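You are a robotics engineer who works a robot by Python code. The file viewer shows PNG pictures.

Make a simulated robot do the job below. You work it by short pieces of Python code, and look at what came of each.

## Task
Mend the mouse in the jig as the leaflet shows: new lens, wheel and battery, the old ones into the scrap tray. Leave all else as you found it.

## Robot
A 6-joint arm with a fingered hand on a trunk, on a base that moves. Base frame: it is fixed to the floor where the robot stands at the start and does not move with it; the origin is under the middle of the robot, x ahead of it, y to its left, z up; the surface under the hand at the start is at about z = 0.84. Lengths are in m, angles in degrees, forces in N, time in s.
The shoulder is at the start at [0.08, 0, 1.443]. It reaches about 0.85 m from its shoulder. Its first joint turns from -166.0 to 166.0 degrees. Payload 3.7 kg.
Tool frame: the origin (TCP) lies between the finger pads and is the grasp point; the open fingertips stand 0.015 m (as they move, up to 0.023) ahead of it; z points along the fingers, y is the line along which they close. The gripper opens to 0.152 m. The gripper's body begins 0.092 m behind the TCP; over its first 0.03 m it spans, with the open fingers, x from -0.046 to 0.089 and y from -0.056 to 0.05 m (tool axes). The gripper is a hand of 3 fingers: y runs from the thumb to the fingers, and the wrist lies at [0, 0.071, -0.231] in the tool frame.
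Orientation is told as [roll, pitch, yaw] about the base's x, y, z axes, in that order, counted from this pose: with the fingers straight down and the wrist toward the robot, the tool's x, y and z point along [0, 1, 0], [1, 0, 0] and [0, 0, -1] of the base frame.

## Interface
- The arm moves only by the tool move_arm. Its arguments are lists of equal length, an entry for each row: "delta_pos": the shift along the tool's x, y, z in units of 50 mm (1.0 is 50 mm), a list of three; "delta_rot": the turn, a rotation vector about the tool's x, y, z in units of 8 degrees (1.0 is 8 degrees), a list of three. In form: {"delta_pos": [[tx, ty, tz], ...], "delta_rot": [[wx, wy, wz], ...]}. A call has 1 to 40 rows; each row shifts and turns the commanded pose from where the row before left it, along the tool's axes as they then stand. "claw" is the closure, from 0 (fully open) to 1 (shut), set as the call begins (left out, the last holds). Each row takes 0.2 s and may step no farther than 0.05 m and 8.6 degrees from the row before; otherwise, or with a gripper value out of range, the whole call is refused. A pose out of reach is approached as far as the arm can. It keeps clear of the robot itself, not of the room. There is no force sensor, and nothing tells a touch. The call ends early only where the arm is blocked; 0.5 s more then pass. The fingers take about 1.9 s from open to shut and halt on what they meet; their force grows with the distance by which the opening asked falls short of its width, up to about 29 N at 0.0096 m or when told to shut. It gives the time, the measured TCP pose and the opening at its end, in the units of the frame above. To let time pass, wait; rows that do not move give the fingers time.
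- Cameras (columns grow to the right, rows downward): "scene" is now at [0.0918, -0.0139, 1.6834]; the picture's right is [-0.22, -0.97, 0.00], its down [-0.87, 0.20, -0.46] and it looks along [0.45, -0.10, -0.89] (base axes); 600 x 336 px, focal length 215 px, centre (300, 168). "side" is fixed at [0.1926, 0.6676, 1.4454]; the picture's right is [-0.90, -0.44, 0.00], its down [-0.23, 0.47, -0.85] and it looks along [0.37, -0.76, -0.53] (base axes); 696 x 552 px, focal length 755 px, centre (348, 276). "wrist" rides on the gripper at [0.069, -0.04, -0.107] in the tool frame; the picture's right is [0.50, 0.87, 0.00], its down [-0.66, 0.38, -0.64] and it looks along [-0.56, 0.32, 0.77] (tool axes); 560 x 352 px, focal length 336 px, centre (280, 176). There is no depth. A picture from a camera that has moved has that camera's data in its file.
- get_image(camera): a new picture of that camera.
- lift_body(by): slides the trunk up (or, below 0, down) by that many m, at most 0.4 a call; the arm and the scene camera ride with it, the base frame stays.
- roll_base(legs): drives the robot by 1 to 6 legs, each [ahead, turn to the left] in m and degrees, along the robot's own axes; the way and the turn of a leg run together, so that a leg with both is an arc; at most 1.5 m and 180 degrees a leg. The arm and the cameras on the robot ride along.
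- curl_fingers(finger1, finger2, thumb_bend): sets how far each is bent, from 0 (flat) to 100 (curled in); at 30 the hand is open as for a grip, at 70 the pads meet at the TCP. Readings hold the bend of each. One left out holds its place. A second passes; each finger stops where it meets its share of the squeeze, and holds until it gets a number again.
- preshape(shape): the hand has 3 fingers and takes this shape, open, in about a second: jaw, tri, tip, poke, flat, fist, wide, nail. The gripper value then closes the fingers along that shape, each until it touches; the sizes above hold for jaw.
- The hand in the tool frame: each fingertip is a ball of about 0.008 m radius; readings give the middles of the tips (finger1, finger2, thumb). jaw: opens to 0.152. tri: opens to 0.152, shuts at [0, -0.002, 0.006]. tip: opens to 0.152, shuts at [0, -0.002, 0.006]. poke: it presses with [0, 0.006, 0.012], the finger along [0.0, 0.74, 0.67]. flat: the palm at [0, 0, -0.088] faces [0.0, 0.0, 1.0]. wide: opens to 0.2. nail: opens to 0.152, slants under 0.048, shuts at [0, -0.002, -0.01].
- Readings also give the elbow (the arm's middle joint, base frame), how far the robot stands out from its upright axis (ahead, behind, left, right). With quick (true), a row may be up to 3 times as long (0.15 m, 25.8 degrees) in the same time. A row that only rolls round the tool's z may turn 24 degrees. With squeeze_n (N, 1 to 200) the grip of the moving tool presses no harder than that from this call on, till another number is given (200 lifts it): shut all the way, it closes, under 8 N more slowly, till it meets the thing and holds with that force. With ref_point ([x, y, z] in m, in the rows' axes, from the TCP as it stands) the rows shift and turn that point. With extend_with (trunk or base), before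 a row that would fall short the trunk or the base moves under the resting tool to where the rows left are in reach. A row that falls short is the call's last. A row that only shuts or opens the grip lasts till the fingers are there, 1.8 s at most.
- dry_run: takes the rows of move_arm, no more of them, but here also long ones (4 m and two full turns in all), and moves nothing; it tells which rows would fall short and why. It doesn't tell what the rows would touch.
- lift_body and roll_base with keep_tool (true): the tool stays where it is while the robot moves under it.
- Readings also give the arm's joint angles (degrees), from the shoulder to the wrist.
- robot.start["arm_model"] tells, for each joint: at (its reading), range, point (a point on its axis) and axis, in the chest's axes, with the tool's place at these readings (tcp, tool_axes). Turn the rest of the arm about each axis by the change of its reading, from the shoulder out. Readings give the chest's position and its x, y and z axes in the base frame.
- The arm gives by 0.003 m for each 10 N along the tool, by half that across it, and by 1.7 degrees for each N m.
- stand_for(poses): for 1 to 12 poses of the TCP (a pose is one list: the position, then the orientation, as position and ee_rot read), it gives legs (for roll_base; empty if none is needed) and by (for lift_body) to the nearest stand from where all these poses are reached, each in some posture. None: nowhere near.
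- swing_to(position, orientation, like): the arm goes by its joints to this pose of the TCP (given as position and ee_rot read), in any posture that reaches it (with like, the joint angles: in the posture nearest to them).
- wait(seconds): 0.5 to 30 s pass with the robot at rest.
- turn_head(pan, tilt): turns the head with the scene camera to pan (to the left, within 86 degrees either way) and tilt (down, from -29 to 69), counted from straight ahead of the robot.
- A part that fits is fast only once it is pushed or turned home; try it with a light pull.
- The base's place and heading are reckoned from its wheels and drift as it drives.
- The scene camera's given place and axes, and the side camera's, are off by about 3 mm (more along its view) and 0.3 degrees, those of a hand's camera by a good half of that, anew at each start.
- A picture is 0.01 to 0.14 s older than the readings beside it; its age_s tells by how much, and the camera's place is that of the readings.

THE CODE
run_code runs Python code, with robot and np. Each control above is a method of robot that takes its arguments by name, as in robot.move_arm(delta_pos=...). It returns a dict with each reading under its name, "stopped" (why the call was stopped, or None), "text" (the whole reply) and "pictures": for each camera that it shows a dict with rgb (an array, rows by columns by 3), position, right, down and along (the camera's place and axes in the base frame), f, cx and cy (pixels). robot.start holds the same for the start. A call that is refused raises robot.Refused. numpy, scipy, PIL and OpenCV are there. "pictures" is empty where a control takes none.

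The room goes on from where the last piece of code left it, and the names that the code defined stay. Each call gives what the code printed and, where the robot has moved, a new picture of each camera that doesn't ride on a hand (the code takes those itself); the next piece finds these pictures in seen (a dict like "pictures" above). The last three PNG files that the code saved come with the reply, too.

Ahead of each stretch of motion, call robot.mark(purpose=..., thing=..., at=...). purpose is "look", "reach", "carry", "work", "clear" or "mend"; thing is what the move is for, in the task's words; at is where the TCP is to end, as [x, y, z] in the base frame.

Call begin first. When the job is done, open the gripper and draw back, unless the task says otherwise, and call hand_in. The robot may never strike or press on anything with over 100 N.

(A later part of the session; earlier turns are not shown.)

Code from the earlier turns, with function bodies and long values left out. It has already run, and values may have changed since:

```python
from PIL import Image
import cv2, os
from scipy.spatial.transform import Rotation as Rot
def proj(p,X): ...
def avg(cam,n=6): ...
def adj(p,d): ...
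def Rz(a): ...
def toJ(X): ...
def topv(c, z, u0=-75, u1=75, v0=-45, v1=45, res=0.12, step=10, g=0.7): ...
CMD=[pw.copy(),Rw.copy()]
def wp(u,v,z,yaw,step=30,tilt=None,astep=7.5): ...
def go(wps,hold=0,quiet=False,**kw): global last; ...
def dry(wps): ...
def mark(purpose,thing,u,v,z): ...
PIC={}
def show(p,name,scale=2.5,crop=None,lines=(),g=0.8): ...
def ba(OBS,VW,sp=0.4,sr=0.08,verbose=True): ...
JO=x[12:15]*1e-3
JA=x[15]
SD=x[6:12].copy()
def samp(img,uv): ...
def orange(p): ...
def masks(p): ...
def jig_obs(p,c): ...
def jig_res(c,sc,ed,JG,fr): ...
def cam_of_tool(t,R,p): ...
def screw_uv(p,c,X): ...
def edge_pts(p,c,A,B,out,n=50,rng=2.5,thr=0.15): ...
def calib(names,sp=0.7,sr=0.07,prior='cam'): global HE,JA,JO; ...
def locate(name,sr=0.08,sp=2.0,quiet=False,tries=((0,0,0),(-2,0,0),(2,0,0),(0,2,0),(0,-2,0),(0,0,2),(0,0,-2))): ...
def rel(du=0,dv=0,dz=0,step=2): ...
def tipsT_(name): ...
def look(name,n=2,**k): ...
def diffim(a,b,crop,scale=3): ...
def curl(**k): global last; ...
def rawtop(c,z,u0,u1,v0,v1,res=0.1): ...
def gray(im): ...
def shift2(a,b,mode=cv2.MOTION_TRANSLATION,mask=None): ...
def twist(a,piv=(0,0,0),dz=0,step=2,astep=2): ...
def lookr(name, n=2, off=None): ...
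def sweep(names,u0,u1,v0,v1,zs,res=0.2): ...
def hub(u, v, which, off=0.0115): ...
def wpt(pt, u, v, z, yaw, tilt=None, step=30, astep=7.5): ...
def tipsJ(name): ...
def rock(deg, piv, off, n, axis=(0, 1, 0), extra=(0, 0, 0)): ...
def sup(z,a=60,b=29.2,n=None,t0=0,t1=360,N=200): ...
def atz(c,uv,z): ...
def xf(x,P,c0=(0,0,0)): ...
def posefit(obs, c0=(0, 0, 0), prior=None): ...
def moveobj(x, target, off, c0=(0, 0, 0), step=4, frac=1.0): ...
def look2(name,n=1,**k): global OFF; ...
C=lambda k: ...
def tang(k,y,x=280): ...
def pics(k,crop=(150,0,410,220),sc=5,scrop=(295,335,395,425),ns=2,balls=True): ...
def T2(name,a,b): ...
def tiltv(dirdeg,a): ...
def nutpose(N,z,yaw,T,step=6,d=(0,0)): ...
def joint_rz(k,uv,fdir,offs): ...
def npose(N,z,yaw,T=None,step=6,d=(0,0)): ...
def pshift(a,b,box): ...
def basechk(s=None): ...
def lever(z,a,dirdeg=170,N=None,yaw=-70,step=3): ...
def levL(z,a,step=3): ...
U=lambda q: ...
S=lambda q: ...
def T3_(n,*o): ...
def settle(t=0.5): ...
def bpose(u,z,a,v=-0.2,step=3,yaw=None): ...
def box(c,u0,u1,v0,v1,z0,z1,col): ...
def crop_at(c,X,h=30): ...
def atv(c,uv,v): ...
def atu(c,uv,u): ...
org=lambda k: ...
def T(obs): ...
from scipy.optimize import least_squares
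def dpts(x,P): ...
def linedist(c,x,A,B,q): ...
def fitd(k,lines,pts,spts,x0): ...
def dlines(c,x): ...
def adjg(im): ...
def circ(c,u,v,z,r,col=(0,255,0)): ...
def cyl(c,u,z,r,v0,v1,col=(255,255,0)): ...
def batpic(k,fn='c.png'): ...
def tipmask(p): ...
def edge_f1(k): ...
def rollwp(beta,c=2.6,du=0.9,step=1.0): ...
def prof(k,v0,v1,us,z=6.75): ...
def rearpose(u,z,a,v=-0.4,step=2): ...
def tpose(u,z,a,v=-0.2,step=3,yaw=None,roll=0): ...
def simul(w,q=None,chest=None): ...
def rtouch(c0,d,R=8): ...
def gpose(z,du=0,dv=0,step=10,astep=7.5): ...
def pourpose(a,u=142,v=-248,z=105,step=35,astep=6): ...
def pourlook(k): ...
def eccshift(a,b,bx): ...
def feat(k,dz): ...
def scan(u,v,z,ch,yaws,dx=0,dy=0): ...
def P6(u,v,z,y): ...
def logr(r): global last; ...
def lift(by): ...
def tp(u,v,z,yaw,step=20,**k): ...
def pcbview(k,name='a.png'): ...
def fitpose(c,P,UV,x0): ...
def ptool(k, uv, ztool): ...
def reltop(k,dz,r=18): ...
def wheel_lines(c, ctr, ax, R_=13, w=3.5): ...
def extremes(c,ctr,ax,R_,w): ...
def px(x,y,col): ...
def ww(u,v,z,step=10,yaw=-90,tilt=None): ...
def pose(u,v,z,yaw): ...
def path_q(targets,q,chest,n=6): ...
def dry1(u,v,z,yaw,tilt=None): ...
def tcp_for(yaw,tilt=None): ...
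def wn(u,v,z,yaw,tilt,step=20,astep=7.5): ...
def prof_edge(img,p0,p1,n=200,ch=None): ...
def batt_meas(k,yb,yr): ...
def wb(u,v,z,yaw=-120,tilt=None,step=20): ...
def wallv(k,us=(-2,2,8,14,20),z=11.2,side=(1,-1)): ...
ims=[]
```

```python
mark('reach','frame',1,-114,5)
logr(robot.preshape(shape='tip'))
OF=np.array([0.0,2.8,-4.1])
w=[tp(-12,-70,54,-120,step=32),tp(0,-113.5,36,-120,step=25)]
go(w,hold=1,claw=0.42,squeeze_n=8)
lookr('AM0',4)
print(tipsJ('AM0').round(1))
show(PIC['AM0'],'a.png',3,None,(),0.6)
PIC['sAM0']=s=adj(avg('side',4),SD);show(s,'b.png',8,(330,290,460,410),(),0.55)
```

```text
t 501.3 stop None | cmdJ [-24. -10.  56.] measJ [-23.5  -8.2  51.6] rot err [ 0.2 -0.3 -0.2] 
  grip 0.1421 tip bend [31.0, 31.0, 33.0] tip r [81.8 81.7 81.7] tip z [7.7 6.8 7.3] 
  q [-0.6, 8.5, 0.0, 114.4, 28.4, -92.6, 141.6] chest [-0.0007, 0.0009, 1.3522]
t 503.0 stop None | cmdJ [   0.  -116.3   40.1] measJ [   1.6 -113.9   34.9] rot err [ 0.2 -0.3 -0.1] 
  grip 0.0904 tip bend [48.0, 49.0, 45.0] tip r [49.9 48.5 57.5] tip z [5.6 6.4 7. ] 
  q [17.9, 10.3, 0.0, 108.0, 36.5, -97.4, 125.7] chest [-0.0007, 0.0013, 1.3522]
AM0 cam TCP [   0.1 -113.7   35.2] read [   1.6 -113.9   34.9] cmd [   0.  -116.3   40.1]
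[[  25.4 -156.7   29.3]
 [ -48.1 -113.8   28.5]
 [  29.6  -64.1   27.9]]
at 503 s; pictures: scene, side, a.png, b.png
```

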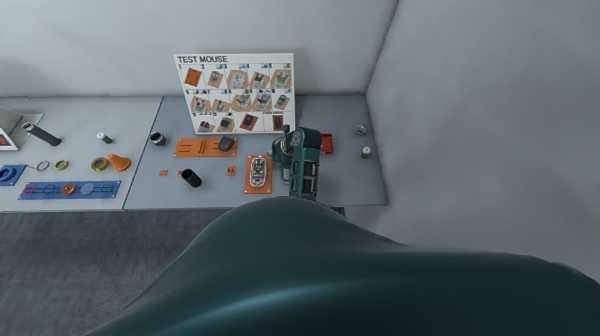

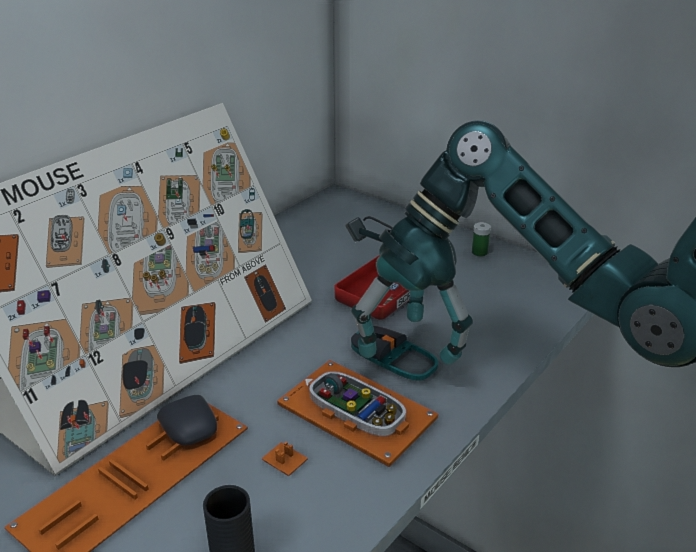

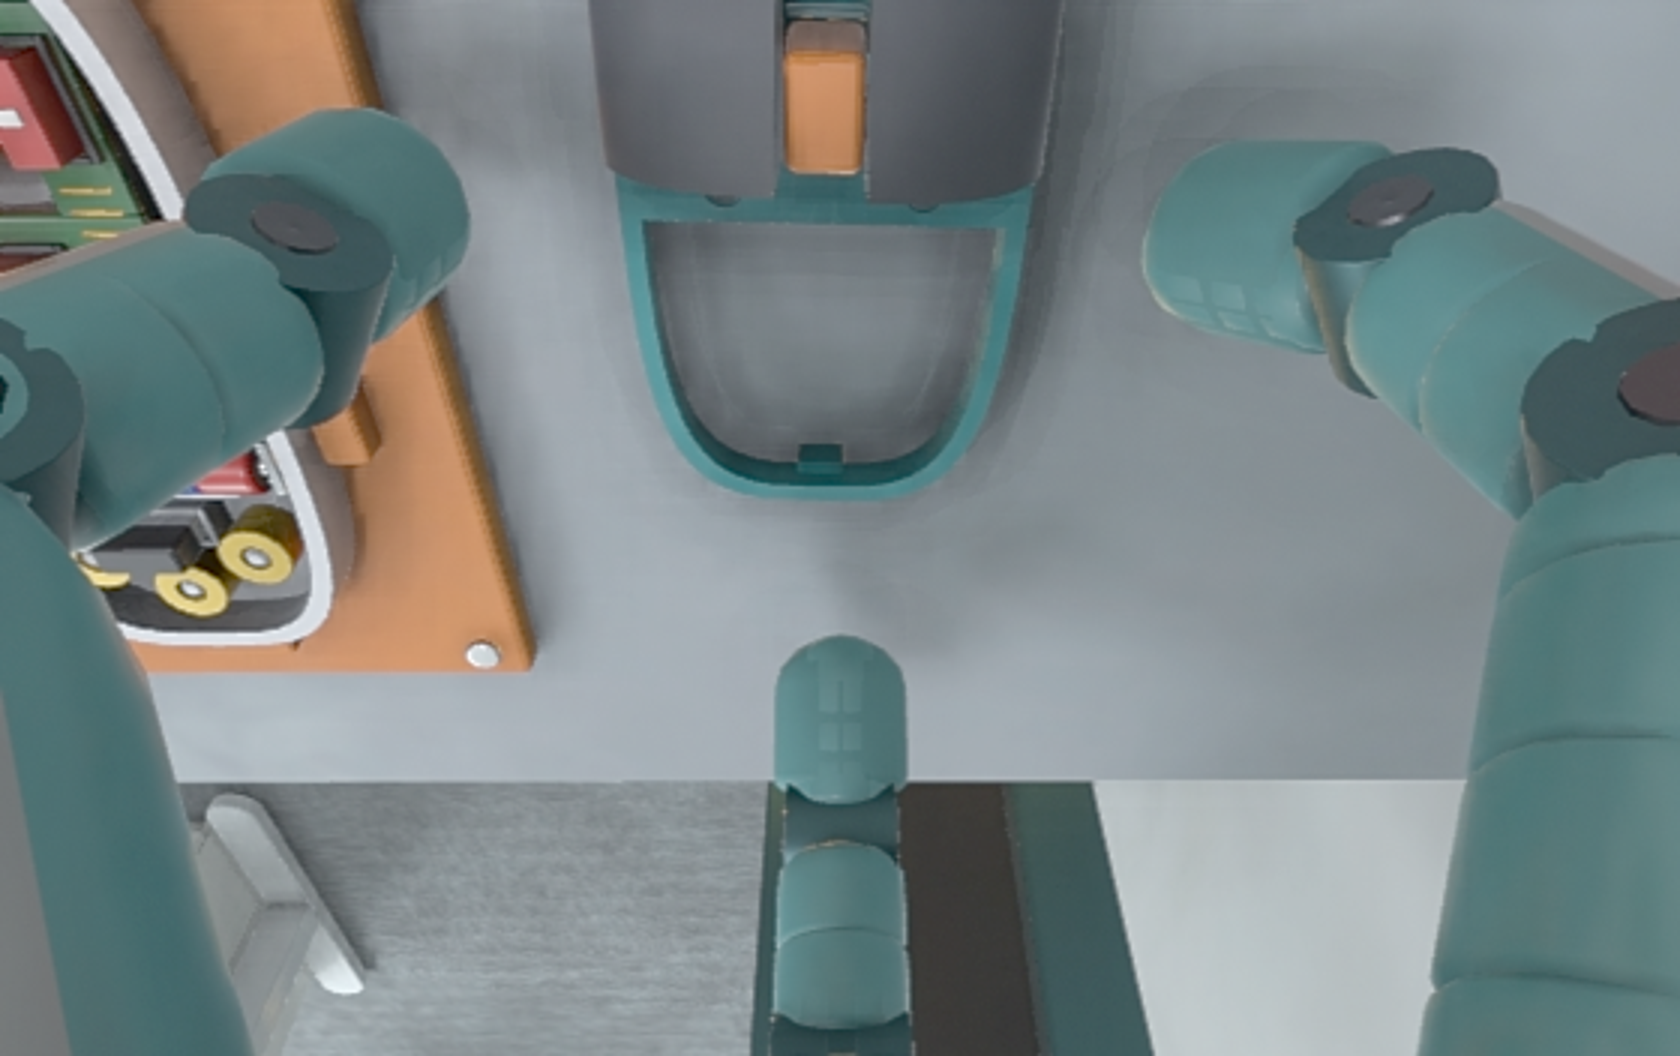

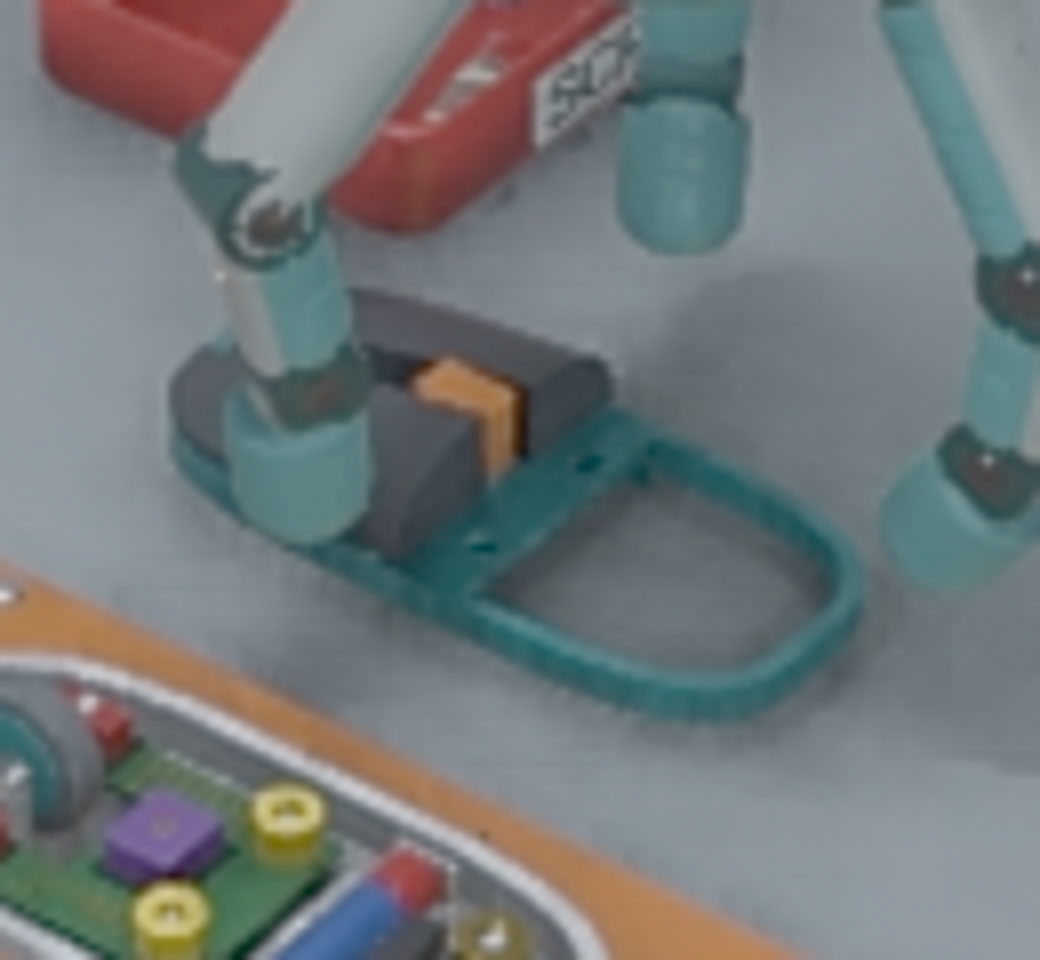

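```python
ims=[topv(C(k),17.7,-66,14,-36,36,res=0.135,step=10,g=0.6) for k in ['I0','I1','I5']]
ims2=[topv(C('AM0'),z,-66+29,14+29,-36-112,36-112,res=0.135,step=10,g=0.6) for z in (0,)]+[topv(C('M3'),0,-66+29,14+29,-36-112,36-112,res=0.135,step=10,g=0.6),topv(PIC['sAK2'],0,-66+29,14+29,-36-112,36-112,res=0.135,step=10,g=0.6)]
Image.fromarray(np.vstack([np.hstack(ims),np.hstack(ims2)])).save('a.png')
```

```text
at 503 s; pictures: a.png
```

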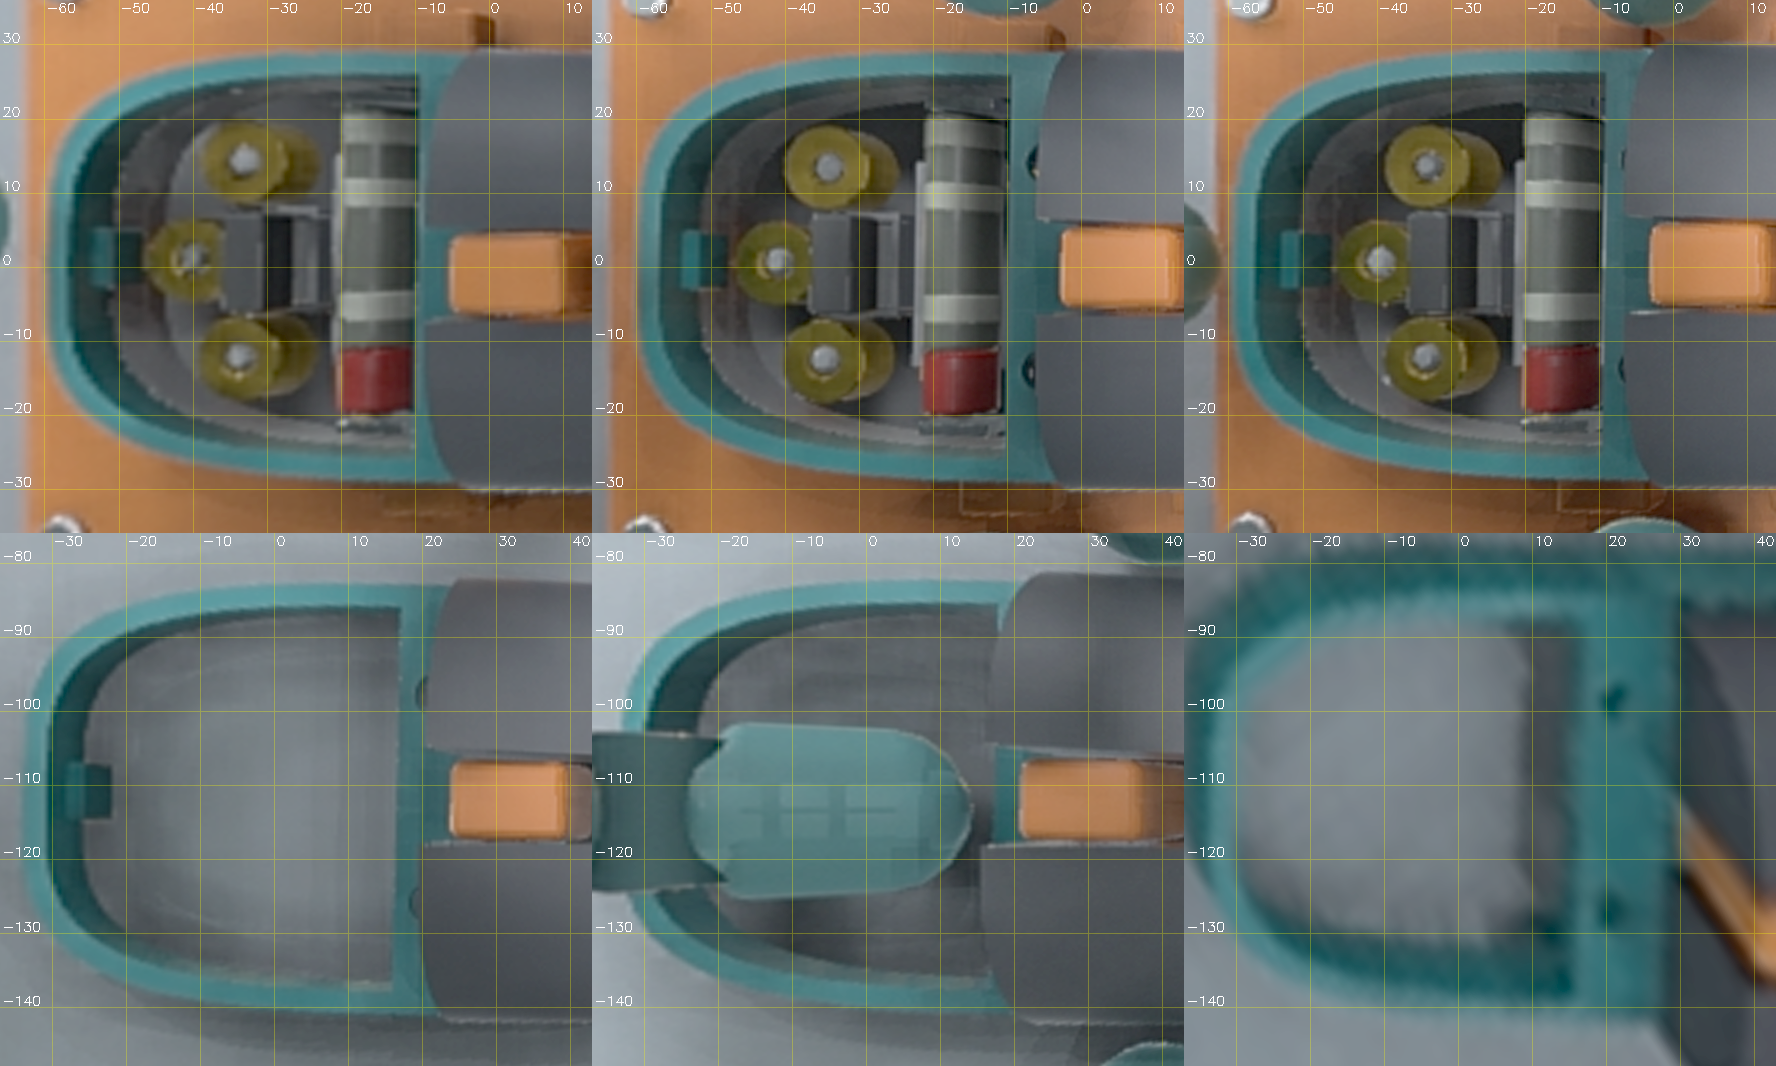

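```python
from scipy.ndimage import gaussian_filter1d
def samp(img,P):
    g=img.astype(np.float32);P=np.asarray(P,np.float32)-0.5
    return cv2.remap(g,P[...,0].reshape(1,-1),P[...,1].reshape(1,-1),cv2.INTER_CUBIC).reshape(P.shape[:-1]+(3,))
def teal(v): return (v[...,1]-v[...,0])/(v[...,1]+v[...,0]+10)
def orange(v): return (v[...,0]-v[...,2])/(v[...,2]+v[...,0]+10)
def white(v): return v.min(-1)/255.
def find_edge(img,p,n,fn,rng=3.0):
    # fn falls from inside (-n) to outside (+n)
    s=np.arange(-rng-1.5,rng+1.51,0.125);v=fn(samp(img,p[None]+s[:,None]*n[None]))
    d=-gaussian_filter1d(v,5,order=1);ok=np.abs(s)<=rng;i=np.argmax(np.where(ok,d,-9))
    return s[i],d[i]*8
def JP(Q): return JO+np.asarray(Q,float)@Rz(JA).T*1e-3
# first guess of the outer outline: superellipse
def outline(th,a=60,b=29.1,n=4.0):
    c,s=np.cos(th),np.sin(th);r=(np.abs(c/a)**n+np.abs(s/b)**n)**(-1/n);return np.stack([r*c,r*s],-1)
def collect(k,z,us,fn,ctr,rng=5):
    c=C(k);pts=[]
    for th in us:
        q=outline(np.array([th-0.01,th,th+0.01]));t_=q[2]-q[0];nn=np.array([t_[1],-t_[0]]);nn/=np.linalg.norm(nn)
        p=proj(c,JP(np.r_[q[1]+ctr,z]));n_=proj(c,JP(np.r_[q[1]+ctr+nn*0.5,z]))-p;n_/=np.linalg.norm(n_)
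        if not(4<p[0]<555 and 4<p[1]<348): continue
        s,w=find_edge(PIC[k]['rgb'],p,n_,fn,rng)
        pts.append(np.r_[atz(c,p+s*n_,z)[:2],w])
    return np.array(pts)
th=np.radians(np.r_[np.linspace(108,150,14),np.linspace(152,208,29),np.linspace(210,252,14)])
def fit_se(P,fix=None):
    def f(x):
        q=(P[:,:2]-x[:2])@np.array([[np.cos(x[2]),-np.sin(x[2])],[np.sin(x[2]),np.cos(x[2])]])
        a,b,n=fix if fix else (60,x[3],x[4]);r=np.linalg.norm(q,axis=1);o=outline(np.arctan2(q[:,1],q[:,0]),a,b,n)
        g=np.stack([np.abs(o[:,0]/a)**(n-1)/a*np.sign(o[:,0]),np.abs(o[:,1]/b)**(n-1)/b*np.sign(o[:,1])],-1);g/=np.linalg.norm(g,axis=1)[:,None]
        return ((q-o)*g).sum(1)
    s=least_squares(f,[0,0,0,29,4],loss='soft_l1',f_scale=0.15);return s.x,s.fun
for k in ['I0','I1','I2','K4']:
    P=collect(k,17.7,th,teal,np.array([0.6,0.3]));P=P[P[:,2]>0.04];x,r=fit_se(P);print(k,len(P),x[:2].round(2),np.degrees(x[2]).round(2),x[3:].round(2),np.median(np.abs(r)).round(2))
thf=np.radians(np.arange(0,360,4.))
for k in ['AL9','AL5','AL1','AK1','AH3']:
    P=collect(k,11.2,thf,white,np.array([0.5,0.5]),3);P=P[P[:,2]>0.06];x,r=fit_se(P);print(k,len(P),x[:2].round(2),np.degrees(x[2]).round(2),x[3:].round(2),np.median(np.abs(r)).round(2))
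```

```text
I0 57 [ 0.68 -0.59] -1.94 [28.97  3.52] 0.1
I1 57 [ 0.3  -0.54] -1.76 [28.97  3.55] 0.06
I2 57 [ 0.31 -0.63] -1.87 [29.03  3.54] 0.06
K4 44 [ 0.63 -0.05] 0.14 [29.    3.51] 0.05
AL9 49 [0.5  0.69] 0.25 [29.02  3.57] 0.04
AL5 42 [0.66 0.57] 0.18 [28.94  3.64] 0.04
AL1 38 [0.75 0.55] 0.14 [29.01  3.64] 0.03
AK1 43 [0.55 0.6 ] 0.07 [29.1   3.56] 0.05
AH3 79 [0.55 0.71] -0.07 [29.11  3.58] 0.06
at 503 s; pictures: none, as the robot has not moved
```

```python
SE=(60,29.0,3.54)
REF={}
for k in ['I0','I1','I2','K4']:
    P=collect(k,17.7,th,teal,np.array([0.6,0.3]));P=P[P[:,2]>0.04];x,r=fit_se(P,SE);REF[k]=np.array([x[0],x[1],0,0,0,np.degrees(x[2])])
def xf(x,Q): return Rot.from_euler('xyz',x[3:],degrees=True).apply(np.asarray(Q,float)-[0,0,17.7])+x[:3]+[0,0,17.7]
def feats(par):
    ub,ur,uf,zr,zf,hw=par
    F=[]
    for t_ in th:
        q=outline(np.array([t_-0.01,t_,t_+0.01]),*SE);d=q[2]-q[0];nn=np.array([d[1],-d[0],0]);F.append((np.r_[q[1],17.7],nn/np.linalg.norm(nn),np.r_[d/np.linalg.norm(d),0],teal,'o'))
    for v in np.r_[np.linspace(-22,22,15)]: F.append((np.array([ub,v,17.7]),np.array([-1.,0,0]),np.array([0,1.,0]),teal,'b'))
    for v in np.linspace(-3.5,3.5,5): F.append((np.array([ur,v,zr]),np.array([-1.,0,0]),np.array([0,1.,0]),orange,'r'))
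    for s_ in (1,-1):
        for a in np.linspace(0.15,0.85,5): F.append((np.array([ur+(uf-ur)*a,s_*hw,zr+(zf-zr)*a]),np.array([0,s_*1.,0]),np.array([1.,0,0]),orange,'s'))
    return F
def measure(k,x,par,rng=4):
    c=C(k);out=[]
    for i,(Q,nn,tt,fn,tag) in enumerate(feats(par)):
        p,p2,p3=proj(c,JP(xf(x,[Q,Q+tt*0.5,Q+nn*0.5])))
        if not(5<p[0]<554 and 5<p[1]<347): continue
        d=(p2-p)/np.linalg.norm(p2-p);n_=np.array([d[1],-d[0]]);n_*=np.sign(n_@(p3-p))
        s,w=find_edge(PIC[k]['rgb'],p,n_,fn,rng)
        if w>0.025 and abs(s)<rng-0.1: out.append((i,p+s*n_,n_,tag))
    return out
def resid(k,x,par,M):
    F=feats(par);Q=np.array([F[i][0] for i,_,_,_ in M]);p=proj(C(k),JP(xf(x,Q)))
    return ((p-np.array([m[1] for m in M]))*np.array([m[2] for m in M])).sum(1)
par=np.array([-10.2,7,19,34,34,5.0])
for it in range(3):
    MM={k:measure(k,REF[k],par,7 if it==0 else 3) for k in REF}
    def f(y): return np.concatenate([resid(k,REF[k],[y[0],y[1],y[1]+12,y[2],y[2]-0.5,y[3]],MM[k]) for k in REF])
    s=least_squares(f,[par[0],par[1],par[3],par[5]],loss='soft_l1',f_scale=0.3);y=s.x;par=np.array([y[0],y[1],y[1]+12,y[2],y[2]-0.5,y[3]]);print(par.round(2),np.median(np.abs(s.fun)).round(2),{k:[sum(m[3]==t_ for m in MM[k]) for t_ in 'obrs'] for k in MM})
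FPAR=par
def fitframe(k,x0,free=(0,1,2,3,4,5),rngs=(7,4,2.5)):
    x=np.array(x0,float);free=list(free)
    for rng in rngs:
        M=measure(k,x,FPAR,rng)
        def f(y): xx=x.copy();xx[free]=y;return resid(k,xx,FPAR,M)
        s=least_squares(f,x[free],loss='soft_l1',f_scale=0.25);x[free]=s.x
    cov=np.linalg.pinv(s.jac.T@s.jac)*0.2**2
    print(k,'frame',x.round(2),'sd',np.sqrt(np.diag(cov)).round(2),'n',[sum(m[3]==t_ for m in M) for t_ in 'obrs'],'med',np.median(np.abs(s.fun)).round(2));return x
def drawframe(k,x,name,crop=(130,0,430,240),sc=4):
    c=C(k);a=np.radians(np.arange(0,361,3.));L=[(proj(c,JP(xf(x,np.c_[outline(a,*SE),np.full(len(a),17.7)]))),(255,255,0))]
    L+=[(proj(c,JP(xf(x,[F[0]]))),(255,0,255)) for F in feats(FPAR) if F[4]!='o'];return show(PIC[k],name,sc,crop,L,0.6)
for k in REF: fitframe(k,REF[k])
xa=fitframe('AM0',[26.3,-112,-17.5,0,0,-1.3]);xa2=fitframe('AM0',xa*[1,1,1,0,0,1],(0,1,2,5));drawframe('AM0',xa,'a.png');
```

```text
[-10.56 102.2  114.2   28.15  27.65   5.52] 0.25 {'I0': [57, 15, 0, 10], 'I1': [57, 15, 0, 10], 'I2': [57, 15, 0, 10], 'K4': [45, 15, 0, 10]}
[-10.56 102.2  114.2   28.15  27.65   5.52] 0.13 {'I0': [55, 15, 0, 0], 'I1': [57, 15, 0, 0], 'I2': [57, 15, 0, 0], 'K4': [45, 15, 0, 0]}
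[-10.56 102.2  114.2   28.15  27.65   5.52] 0.13 {'I0': [55, 15, 0, 0], 'I1': [57, 15, 0, 0], 'I2': [57, 15, 0, 0], 'K4': [45, 15, 0, 0]}
I0 frame [ 0.18 -0.52  0.2   0.98 -0.73 -1.39] sd [0.12 0.07 0.2  0.21 0.12 0.13] n [56, 15, 0, 0] med 0.15
I1 frame [ 0.14 -0.67  0.02  1.12 -0.2  -1.59] sd [0.06 0.06 0.11 0.18 0.09 0.09] n [57, 15, 0, 0] med 0.14
I2 frame [ 0.73 -0.76  0.02  0.25  0.37 -1.97] sd [0.08 0.05 0.1  0.21 0.11 0.1 ] n [57, 15, 0, 0] med 0.16
K4 frame [ 1.03  0.02 -0.36  0.24  0.7   0.37] sd [0.06 0.05 0.11 0.26 0.11 0.11] n [45, 15, 0, 0] med 0.12
AM0 frame [  27.77 -111.85  -15.46   -1.98   -3.88   -0.38] sd [0.09 0.1  0.2  0.34 0.12 0.17] n [52, 15, 0, 0] med 0.3
AM0 frame [  27.55 -112.38  -16.24   -0.     -0.     -1.56] sd [0.08 0.06 0.11 0.11] n [57, 15, 0, 0] med 0.33
at 503 s; pictures: a.png
```

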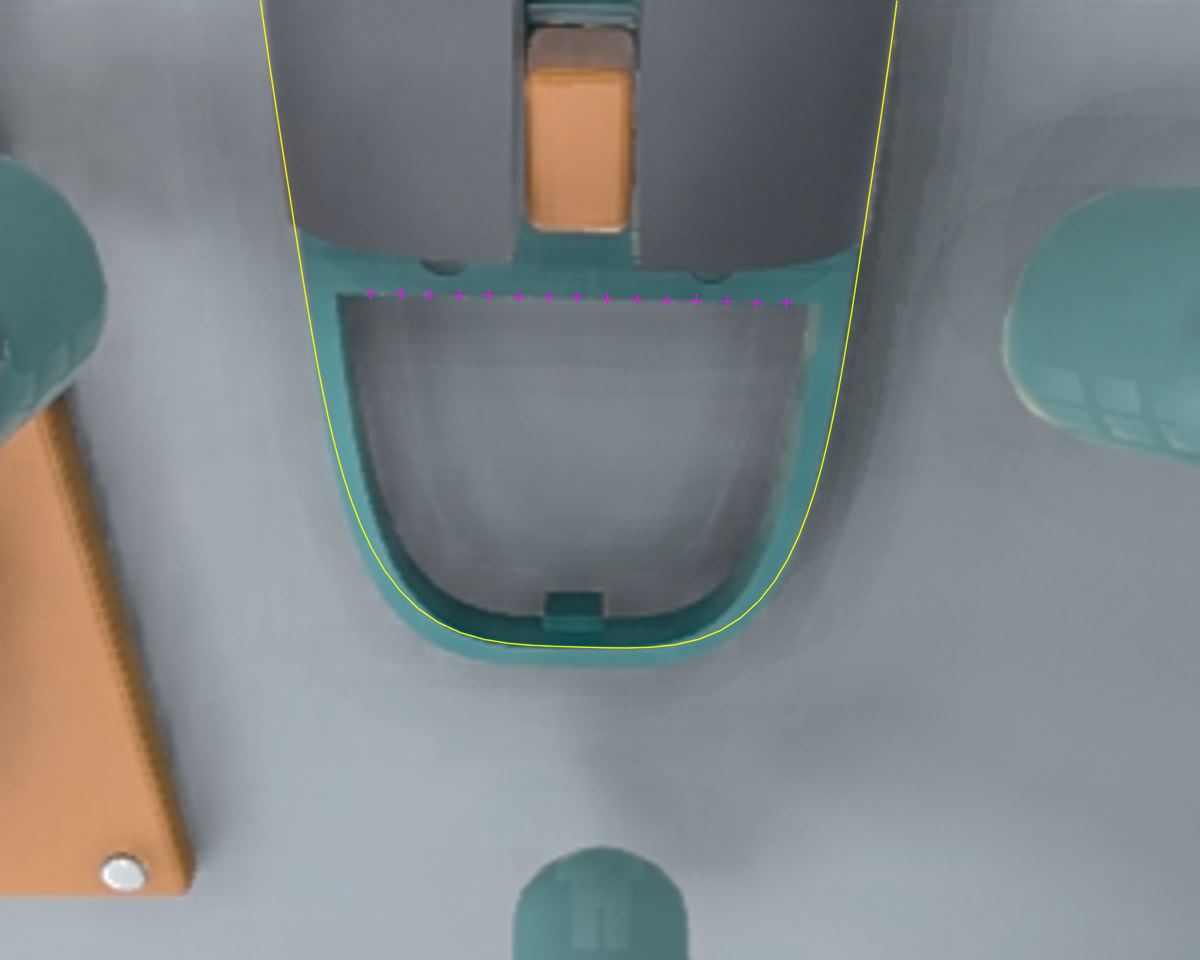

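```python
def tealc(v): return np.clip(teal(v),0.05,0.13)
def orangec(v): return np.clip(orange(v),0.05,0.2)
def find_edge2(img,p,n,fn,rng=3.0):
    s0,w=find_edge(img,p,n,fn,rng)
    if w<0.02: return s0,0
    s=np.arange(-2.5,2.51,0.1)+s0;v=samp(img,p[None]+s[:,None]*n[None]).astype(float)
    a=v[:8].mean(0);b=v[-8:].mean(0);tt=(v-a)@(b-a)/((b-a)@(b-a)+1e-6)
    return s[0]+(np.sum(1-np.clip(tt[5:-5],0,1))+4.5)*0.1,w
def collect(k,z,us,fn,ctr,rng=5):
    c=C(k);pts=[]
    for th_ in us:
        q=outline(np.array([th_-0.01,th_,th_+0.01]),*SE);t_=q[2]-q[0];nn=np.array([t_[1],-t_[0]]);nn/=np.linalg.norm(nn)
        p,p2,p3=proj(c,JP([np.r_[q[1]+ctr,z],np.r_[q[2]+ctr,z],np.r_[q[1]+ctr+nn*0.5,z]]))
        d=(p2-p)/np.linalg.norm(p2-p);n_=np.array([d[1],-d[0]]);n_*=np.sign(n_@(p3-p))
        if not(4<p[0]<555 and 4<p[1]<348): continue
        s,w=find_edge2(PIC[k]['rgb'],p,n_,fn,rng)
        pts.append(np.r_[atz(c,p+s*n_,z)[:2],w])
    return np.array(pts)
for k in ['I0','I1','I2','K4']:
    P=collect(k,17.7,th,tealc,np.array([0.6,0.3]));P=P[P[:,2]>0.02];x,r=fit_se(P);print(k,len(P),x[:2].round(2),np.degrees(x[2]).round(2),x[3:].round(2),np.median(np.abs(r)).round(2))
    x,r=fit_se(P,SE);REF[k]=np.array([x[0],x[1],0,0,0,np.degrees(x[2])])
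def measure(k,x,par,rng=4):
    c=C(k);out=[]
    for i,(Q,nn,tt,fn,tag) in enumerate(feats(par)):
        fn=tealc if fn is teal else orangec
        p,p2,p3=proj(c,JP(xf(x,[Q,Q+tt*0.5,Q+nn*0.5])))
        if not(5<p[0]<554 and 5<p[1]<347): continue
        d=(p2-p)/np.linalg.norm(p2-p);n_=np.array([d[1],-d[0]]);n_*=np.sign(n_@(p3-p))
        s,w=find_edge2(PIC[k]['rgb'],p,n_,fn,rng)
        if w>0.02 and abs(s)<rng+0.3: out.append((i,p+s*n_,n_,tag))
    return out
par=np.array([-10.4,2.1,13,31,30.5,5.0])
for it in range(3):
    MM={k:measure(k,REF[k],par,5 if it==0 else 3) for k in REF}
    def f(y): return np.concatenate([resid(k,REF[k],[y[0],y[1],y[1]+11,y[2],y[2]-0.5,y[3]],MM[k]) for k in REF])
    s=least_squares(f,[par[0],par[1],par[3],par[5]],loss='soft_l1',f_scale=0.3);y=s.x;par=np.array([y[0],y[1],y[1]+11,y[2],y[2]-0.5,y[3]]);print(par.round(2),np.median(np.abs(s.fun)).round(2),{k:[sum(m[3]==t_ for m in MM[k]) for t_ in 'obrs'] for k in MM})
FPAR=par
for k in REF: print(REF[k].round(2));fitframe(k,REF[k])
xa=fitframe('AM0',[26.3,-112,-17.5,0,0,-1.3]);xa2=fitframe('AM0',xa*[1,1,1,0,0,1],(0,1,2,5));drawframe('AM0',xa,'a.png');
```

```text
I0 57 [ 0.26 -0.31] -1.47 [28.99  3.57] 0.06
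I1 57 [ 0.1  -0.36] -1.47 [28.96  3.59] 0.05
I2 57 [ 0.08 -0.4 ] -1.46 [29.02  3.57] 0.03
K4 46 [0.18 0.2 ] 0.59 [29.01  3.5 ] 0.03
[-10.27   3.02  14.02  32.46  31.96   5.12] 0.12 {'I0': [57, 15, 5, 10], 'I1': [57, 15, 5, 10], 'I2': [57, 15, 5, 10], 'K4': [45, 15, 5, 10]}
[-10.27   3.02  14.02  32.46  31.96   5.14] 0.12 {'I0': [57, 15, 5, 10], 'I1': [57, 15, 5, 10], 'I2': [57, 15, 5, 10], 'K4': [45, 15, 5, 10]}
[-10.28   3.03  14.03  32.48  31.98   5.15] 0.12 {'I0': [57, 15, 5, 10], 'I1': [57, 15, 5, 10], 'I2': [57, 15, 5, 10], 'K4': [45, 15, 5, 10]}
[ 0.22 -0.3   0.    0.    0.   -1.46]
I0 frame [ 0.36 -0.18  0.13 -0.12 -0.02 -1.24] sd [0.1  0.04 0.15 0.15 0.08 0.09] n [57, 15, 5, 10] med 0.11
[ 0.04 -0.36  0.    0.    0.   -1.47]
I1 frame [ 0.04 -0.23  0.03 -0.31 -0.02 -1.28] sd [0.05 0.03 0.1  0.14 0.06 0.08] n [57, 15, 5, 10] med 0.17
[ 0.03 -0.4   0.    0.    0.   -1.46]
I2 frame [ 0.15 -0.14  0.17 -0.25 -0.07 -0.97] sd [0.06 0.03 0.1  0.13 0.06 0.08] n [57, 15, 5, 10] med 0.2
[0.31 0.2  0.   0.   0.   0.6 ]
K4 frame [ 0.24  0.28 -0.1  -0.2   0.06  0.69] sd [0.06 0.03 0.1  0.15 0.07 0.08] n [45, 15, 5, 10] med 0.11
AM0 frame [  26.9  -112.25  -16.96   -0.04    0.62   -1.44] sd [0.06 0.05 0.13 0.2  0.1  0.09] n [57, 15, 5, 10] med 0.19
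AM0 frame [  27.02 -112.27  -16.32   -0.      0.     -1.46] sd [0.07 0.06 0.09 0.11] n [57, 15, 5, 10] med 0.29
at 503 s; pictures: a.png
```

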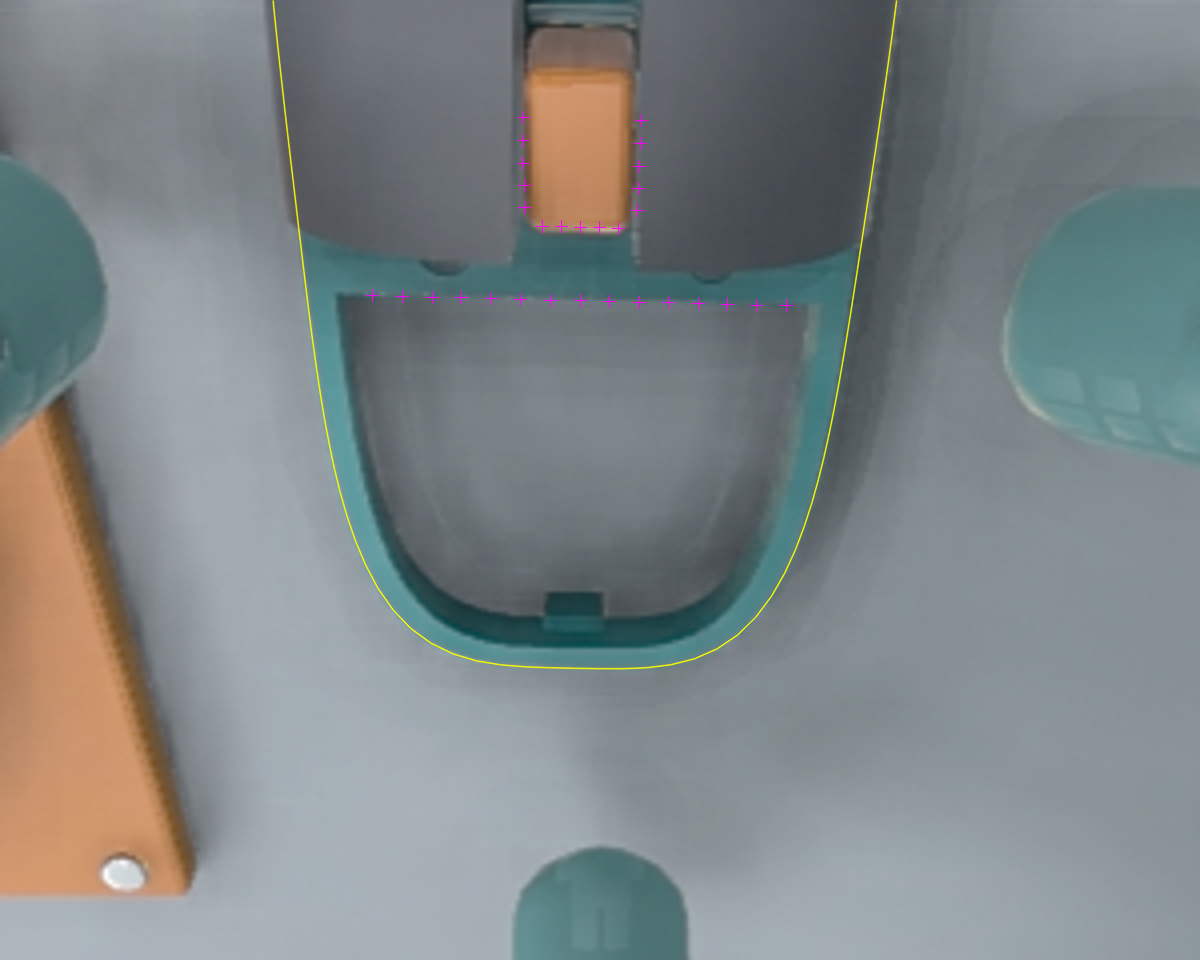

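```python
c0=toJ(CMD[0])
w=[wp(c0[0]-1.4,c0[1]+2.25,c0[2]-18,-121.45,step=18),wp(c0[0]-1.4,c0[1]+2.25,c0[2]-30.3,-121.45,step=6.2)]
go(w,hold=1)
lookr('AM1',4)
print(tipsJ('AM1').round(1))
xa=fitframe('AM1',xa);drawframe('AM1',xa,'a.png',(90,0,470,300),3.5)
PIC['sAM1']=s=adj(avg('side',4),SD);show(s,'b.png',8,(330,300,460,410),(),0.55)
```

```text
t 504.2 stop None | cmdJ [  -1.4 -114.     9.8] measJ [  -0.4 -111.7    6.8] rot err [ 0.2 -0.3 -0.1] 
  grip 0.0887 tip bend [47.0, 47.0, 47.0] tip r [51.6 51.7 53. ] tip z [6.  5.7 6.3] 
  q [17.4, 8.4, 0.0, 103.9, 35.5, -91.5, 123.5] chest [-0.0007, 0.0009, 1.3522]
AM1 cam TCP [  -1.3 -111.4    4.7] read [  -0.4 -111.7    6.8] cmd [  -1.4 -114.     9.8]
[[  23.7 -156.5   -0.4]
 [ -53.  -110.8   -0.1]
 [  26.4  -66.2   -0.7]]
AM1 frame [  26.7  -112.12  -16.66   -0.14    0.69   -1.44] sd [0.05 0.05 0.09 0.14 0.08 0.08] n [57, 15, 5, 10] med 0.2
at 504 s; pictures: scene, side, a.png, b.png
```

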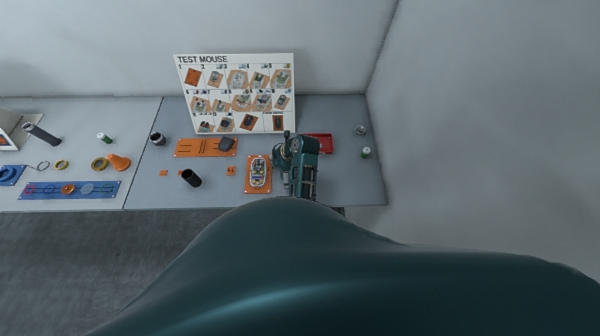

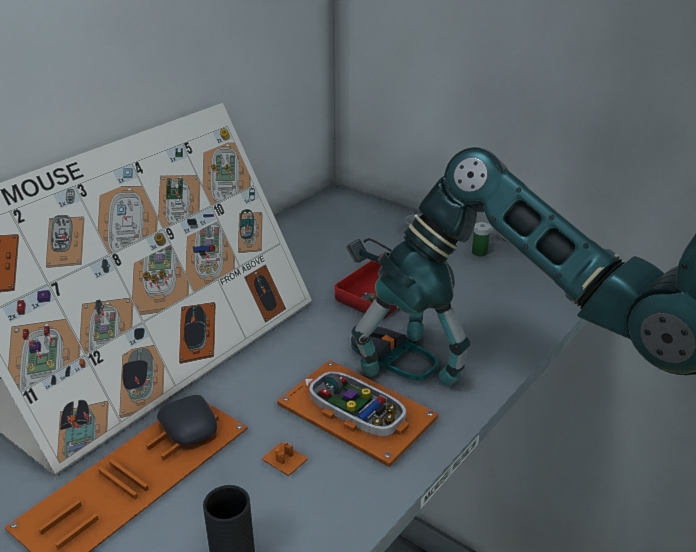

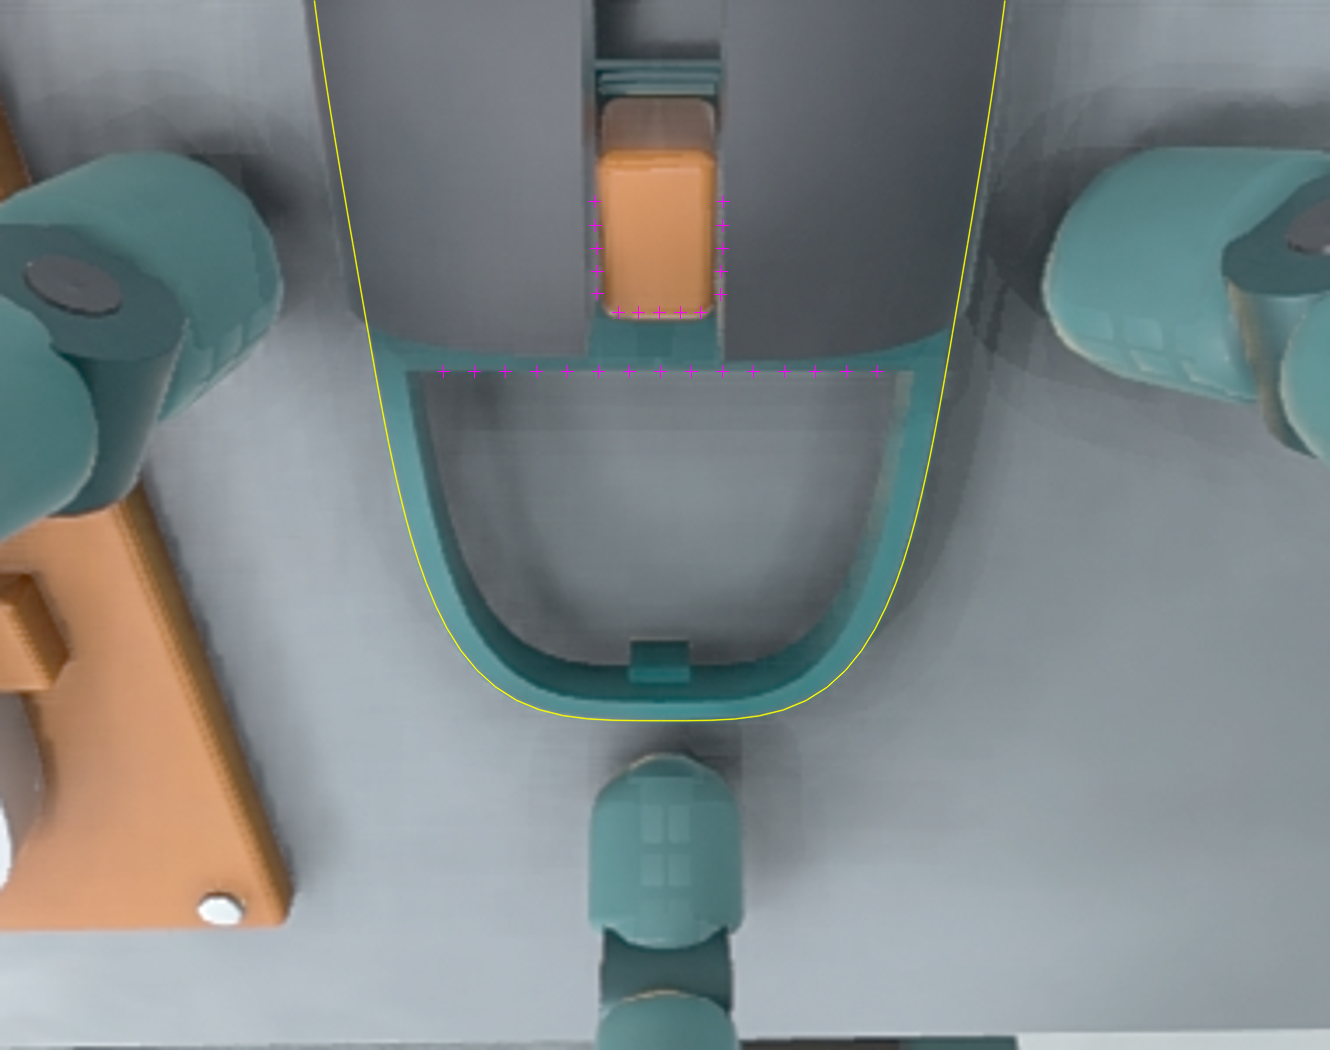

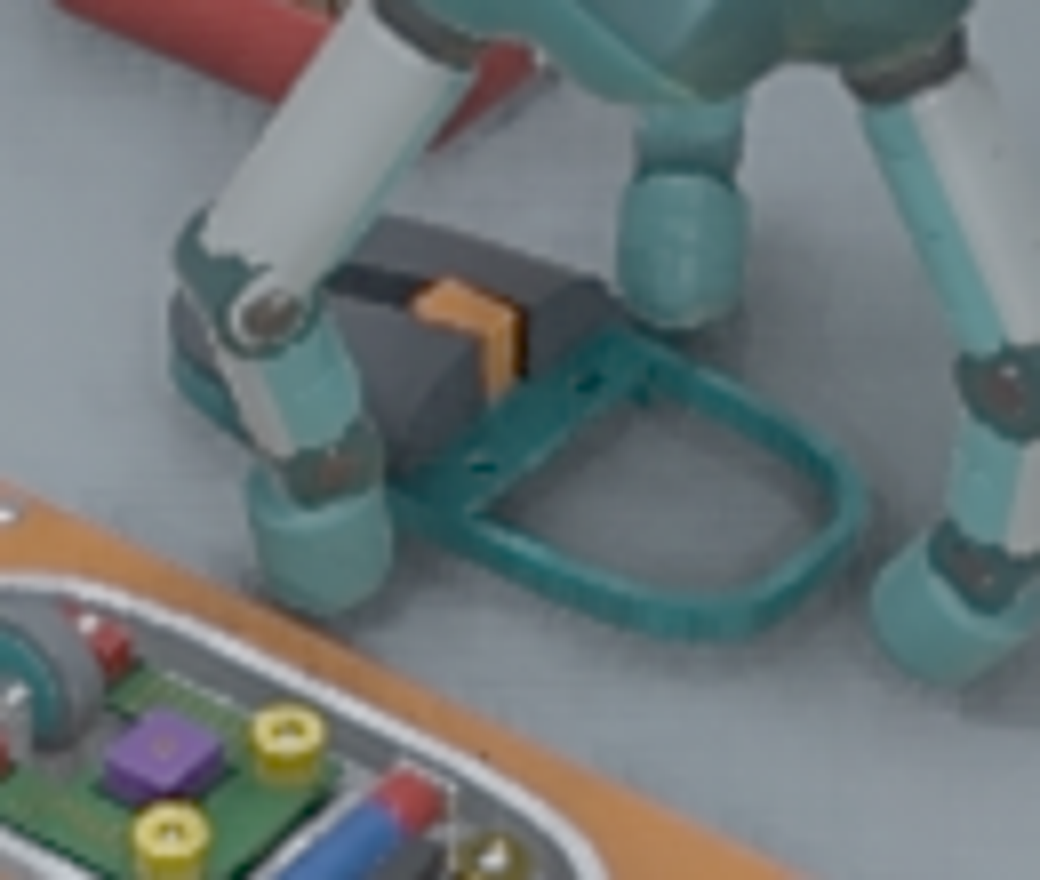

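```python
go([rel(0,0,-1.2,step=2)],hold=4,claw=1.0,squeeze_n=9)
lookr('AM2',4)
print(tipsJ('AM2').round(1))
xa=fitframe('AM2',xa);drawframe('AM2',xa,'a.png',(90,0,470,300),3.5)
PIC['sAM2']=s=adj(avg('side',4),SD);show(s,'b.png',8,(330,300,460,410),(),0.55)
```

```text
t 505.6 stop None | cmdJ [  -1.4 -114.     8.6] measJ [  -0.8 -111.8    6.8] rot err [ 0.2 -0.3 -0.2] 
  grip 0.0664 tip bend [51.0, 53.0, 53.0] tip r [44.1 41.6 40.4] tip z [5.9 6.5 5.9] 
  q [17.3, 8.4, 0.0, 103.9, 35.4, -91.5, 123.6] chest [-0.0004, -0.0004, 1.3527]
AM2 cam TCP [  -1.6 -111.5    4.7] read [  -0.8 -111.8    6.8] cmd [  -1.4 -114.     8.6]
[[  19.5 -150.2   -0.3]
 [ -43.3 -110.5   -0.9]
 [  19.4  -77.    -0.3]]
AM2 frame [  26.16 -114.05  -16.22    0.71    0.52    0.62] sd [0.05 0.03 0.09 0.11 0.09 0.08] n [48, 15, 5, 10] med 0.2
at 506 s; pictures: scene, side, a.png, b.png
```

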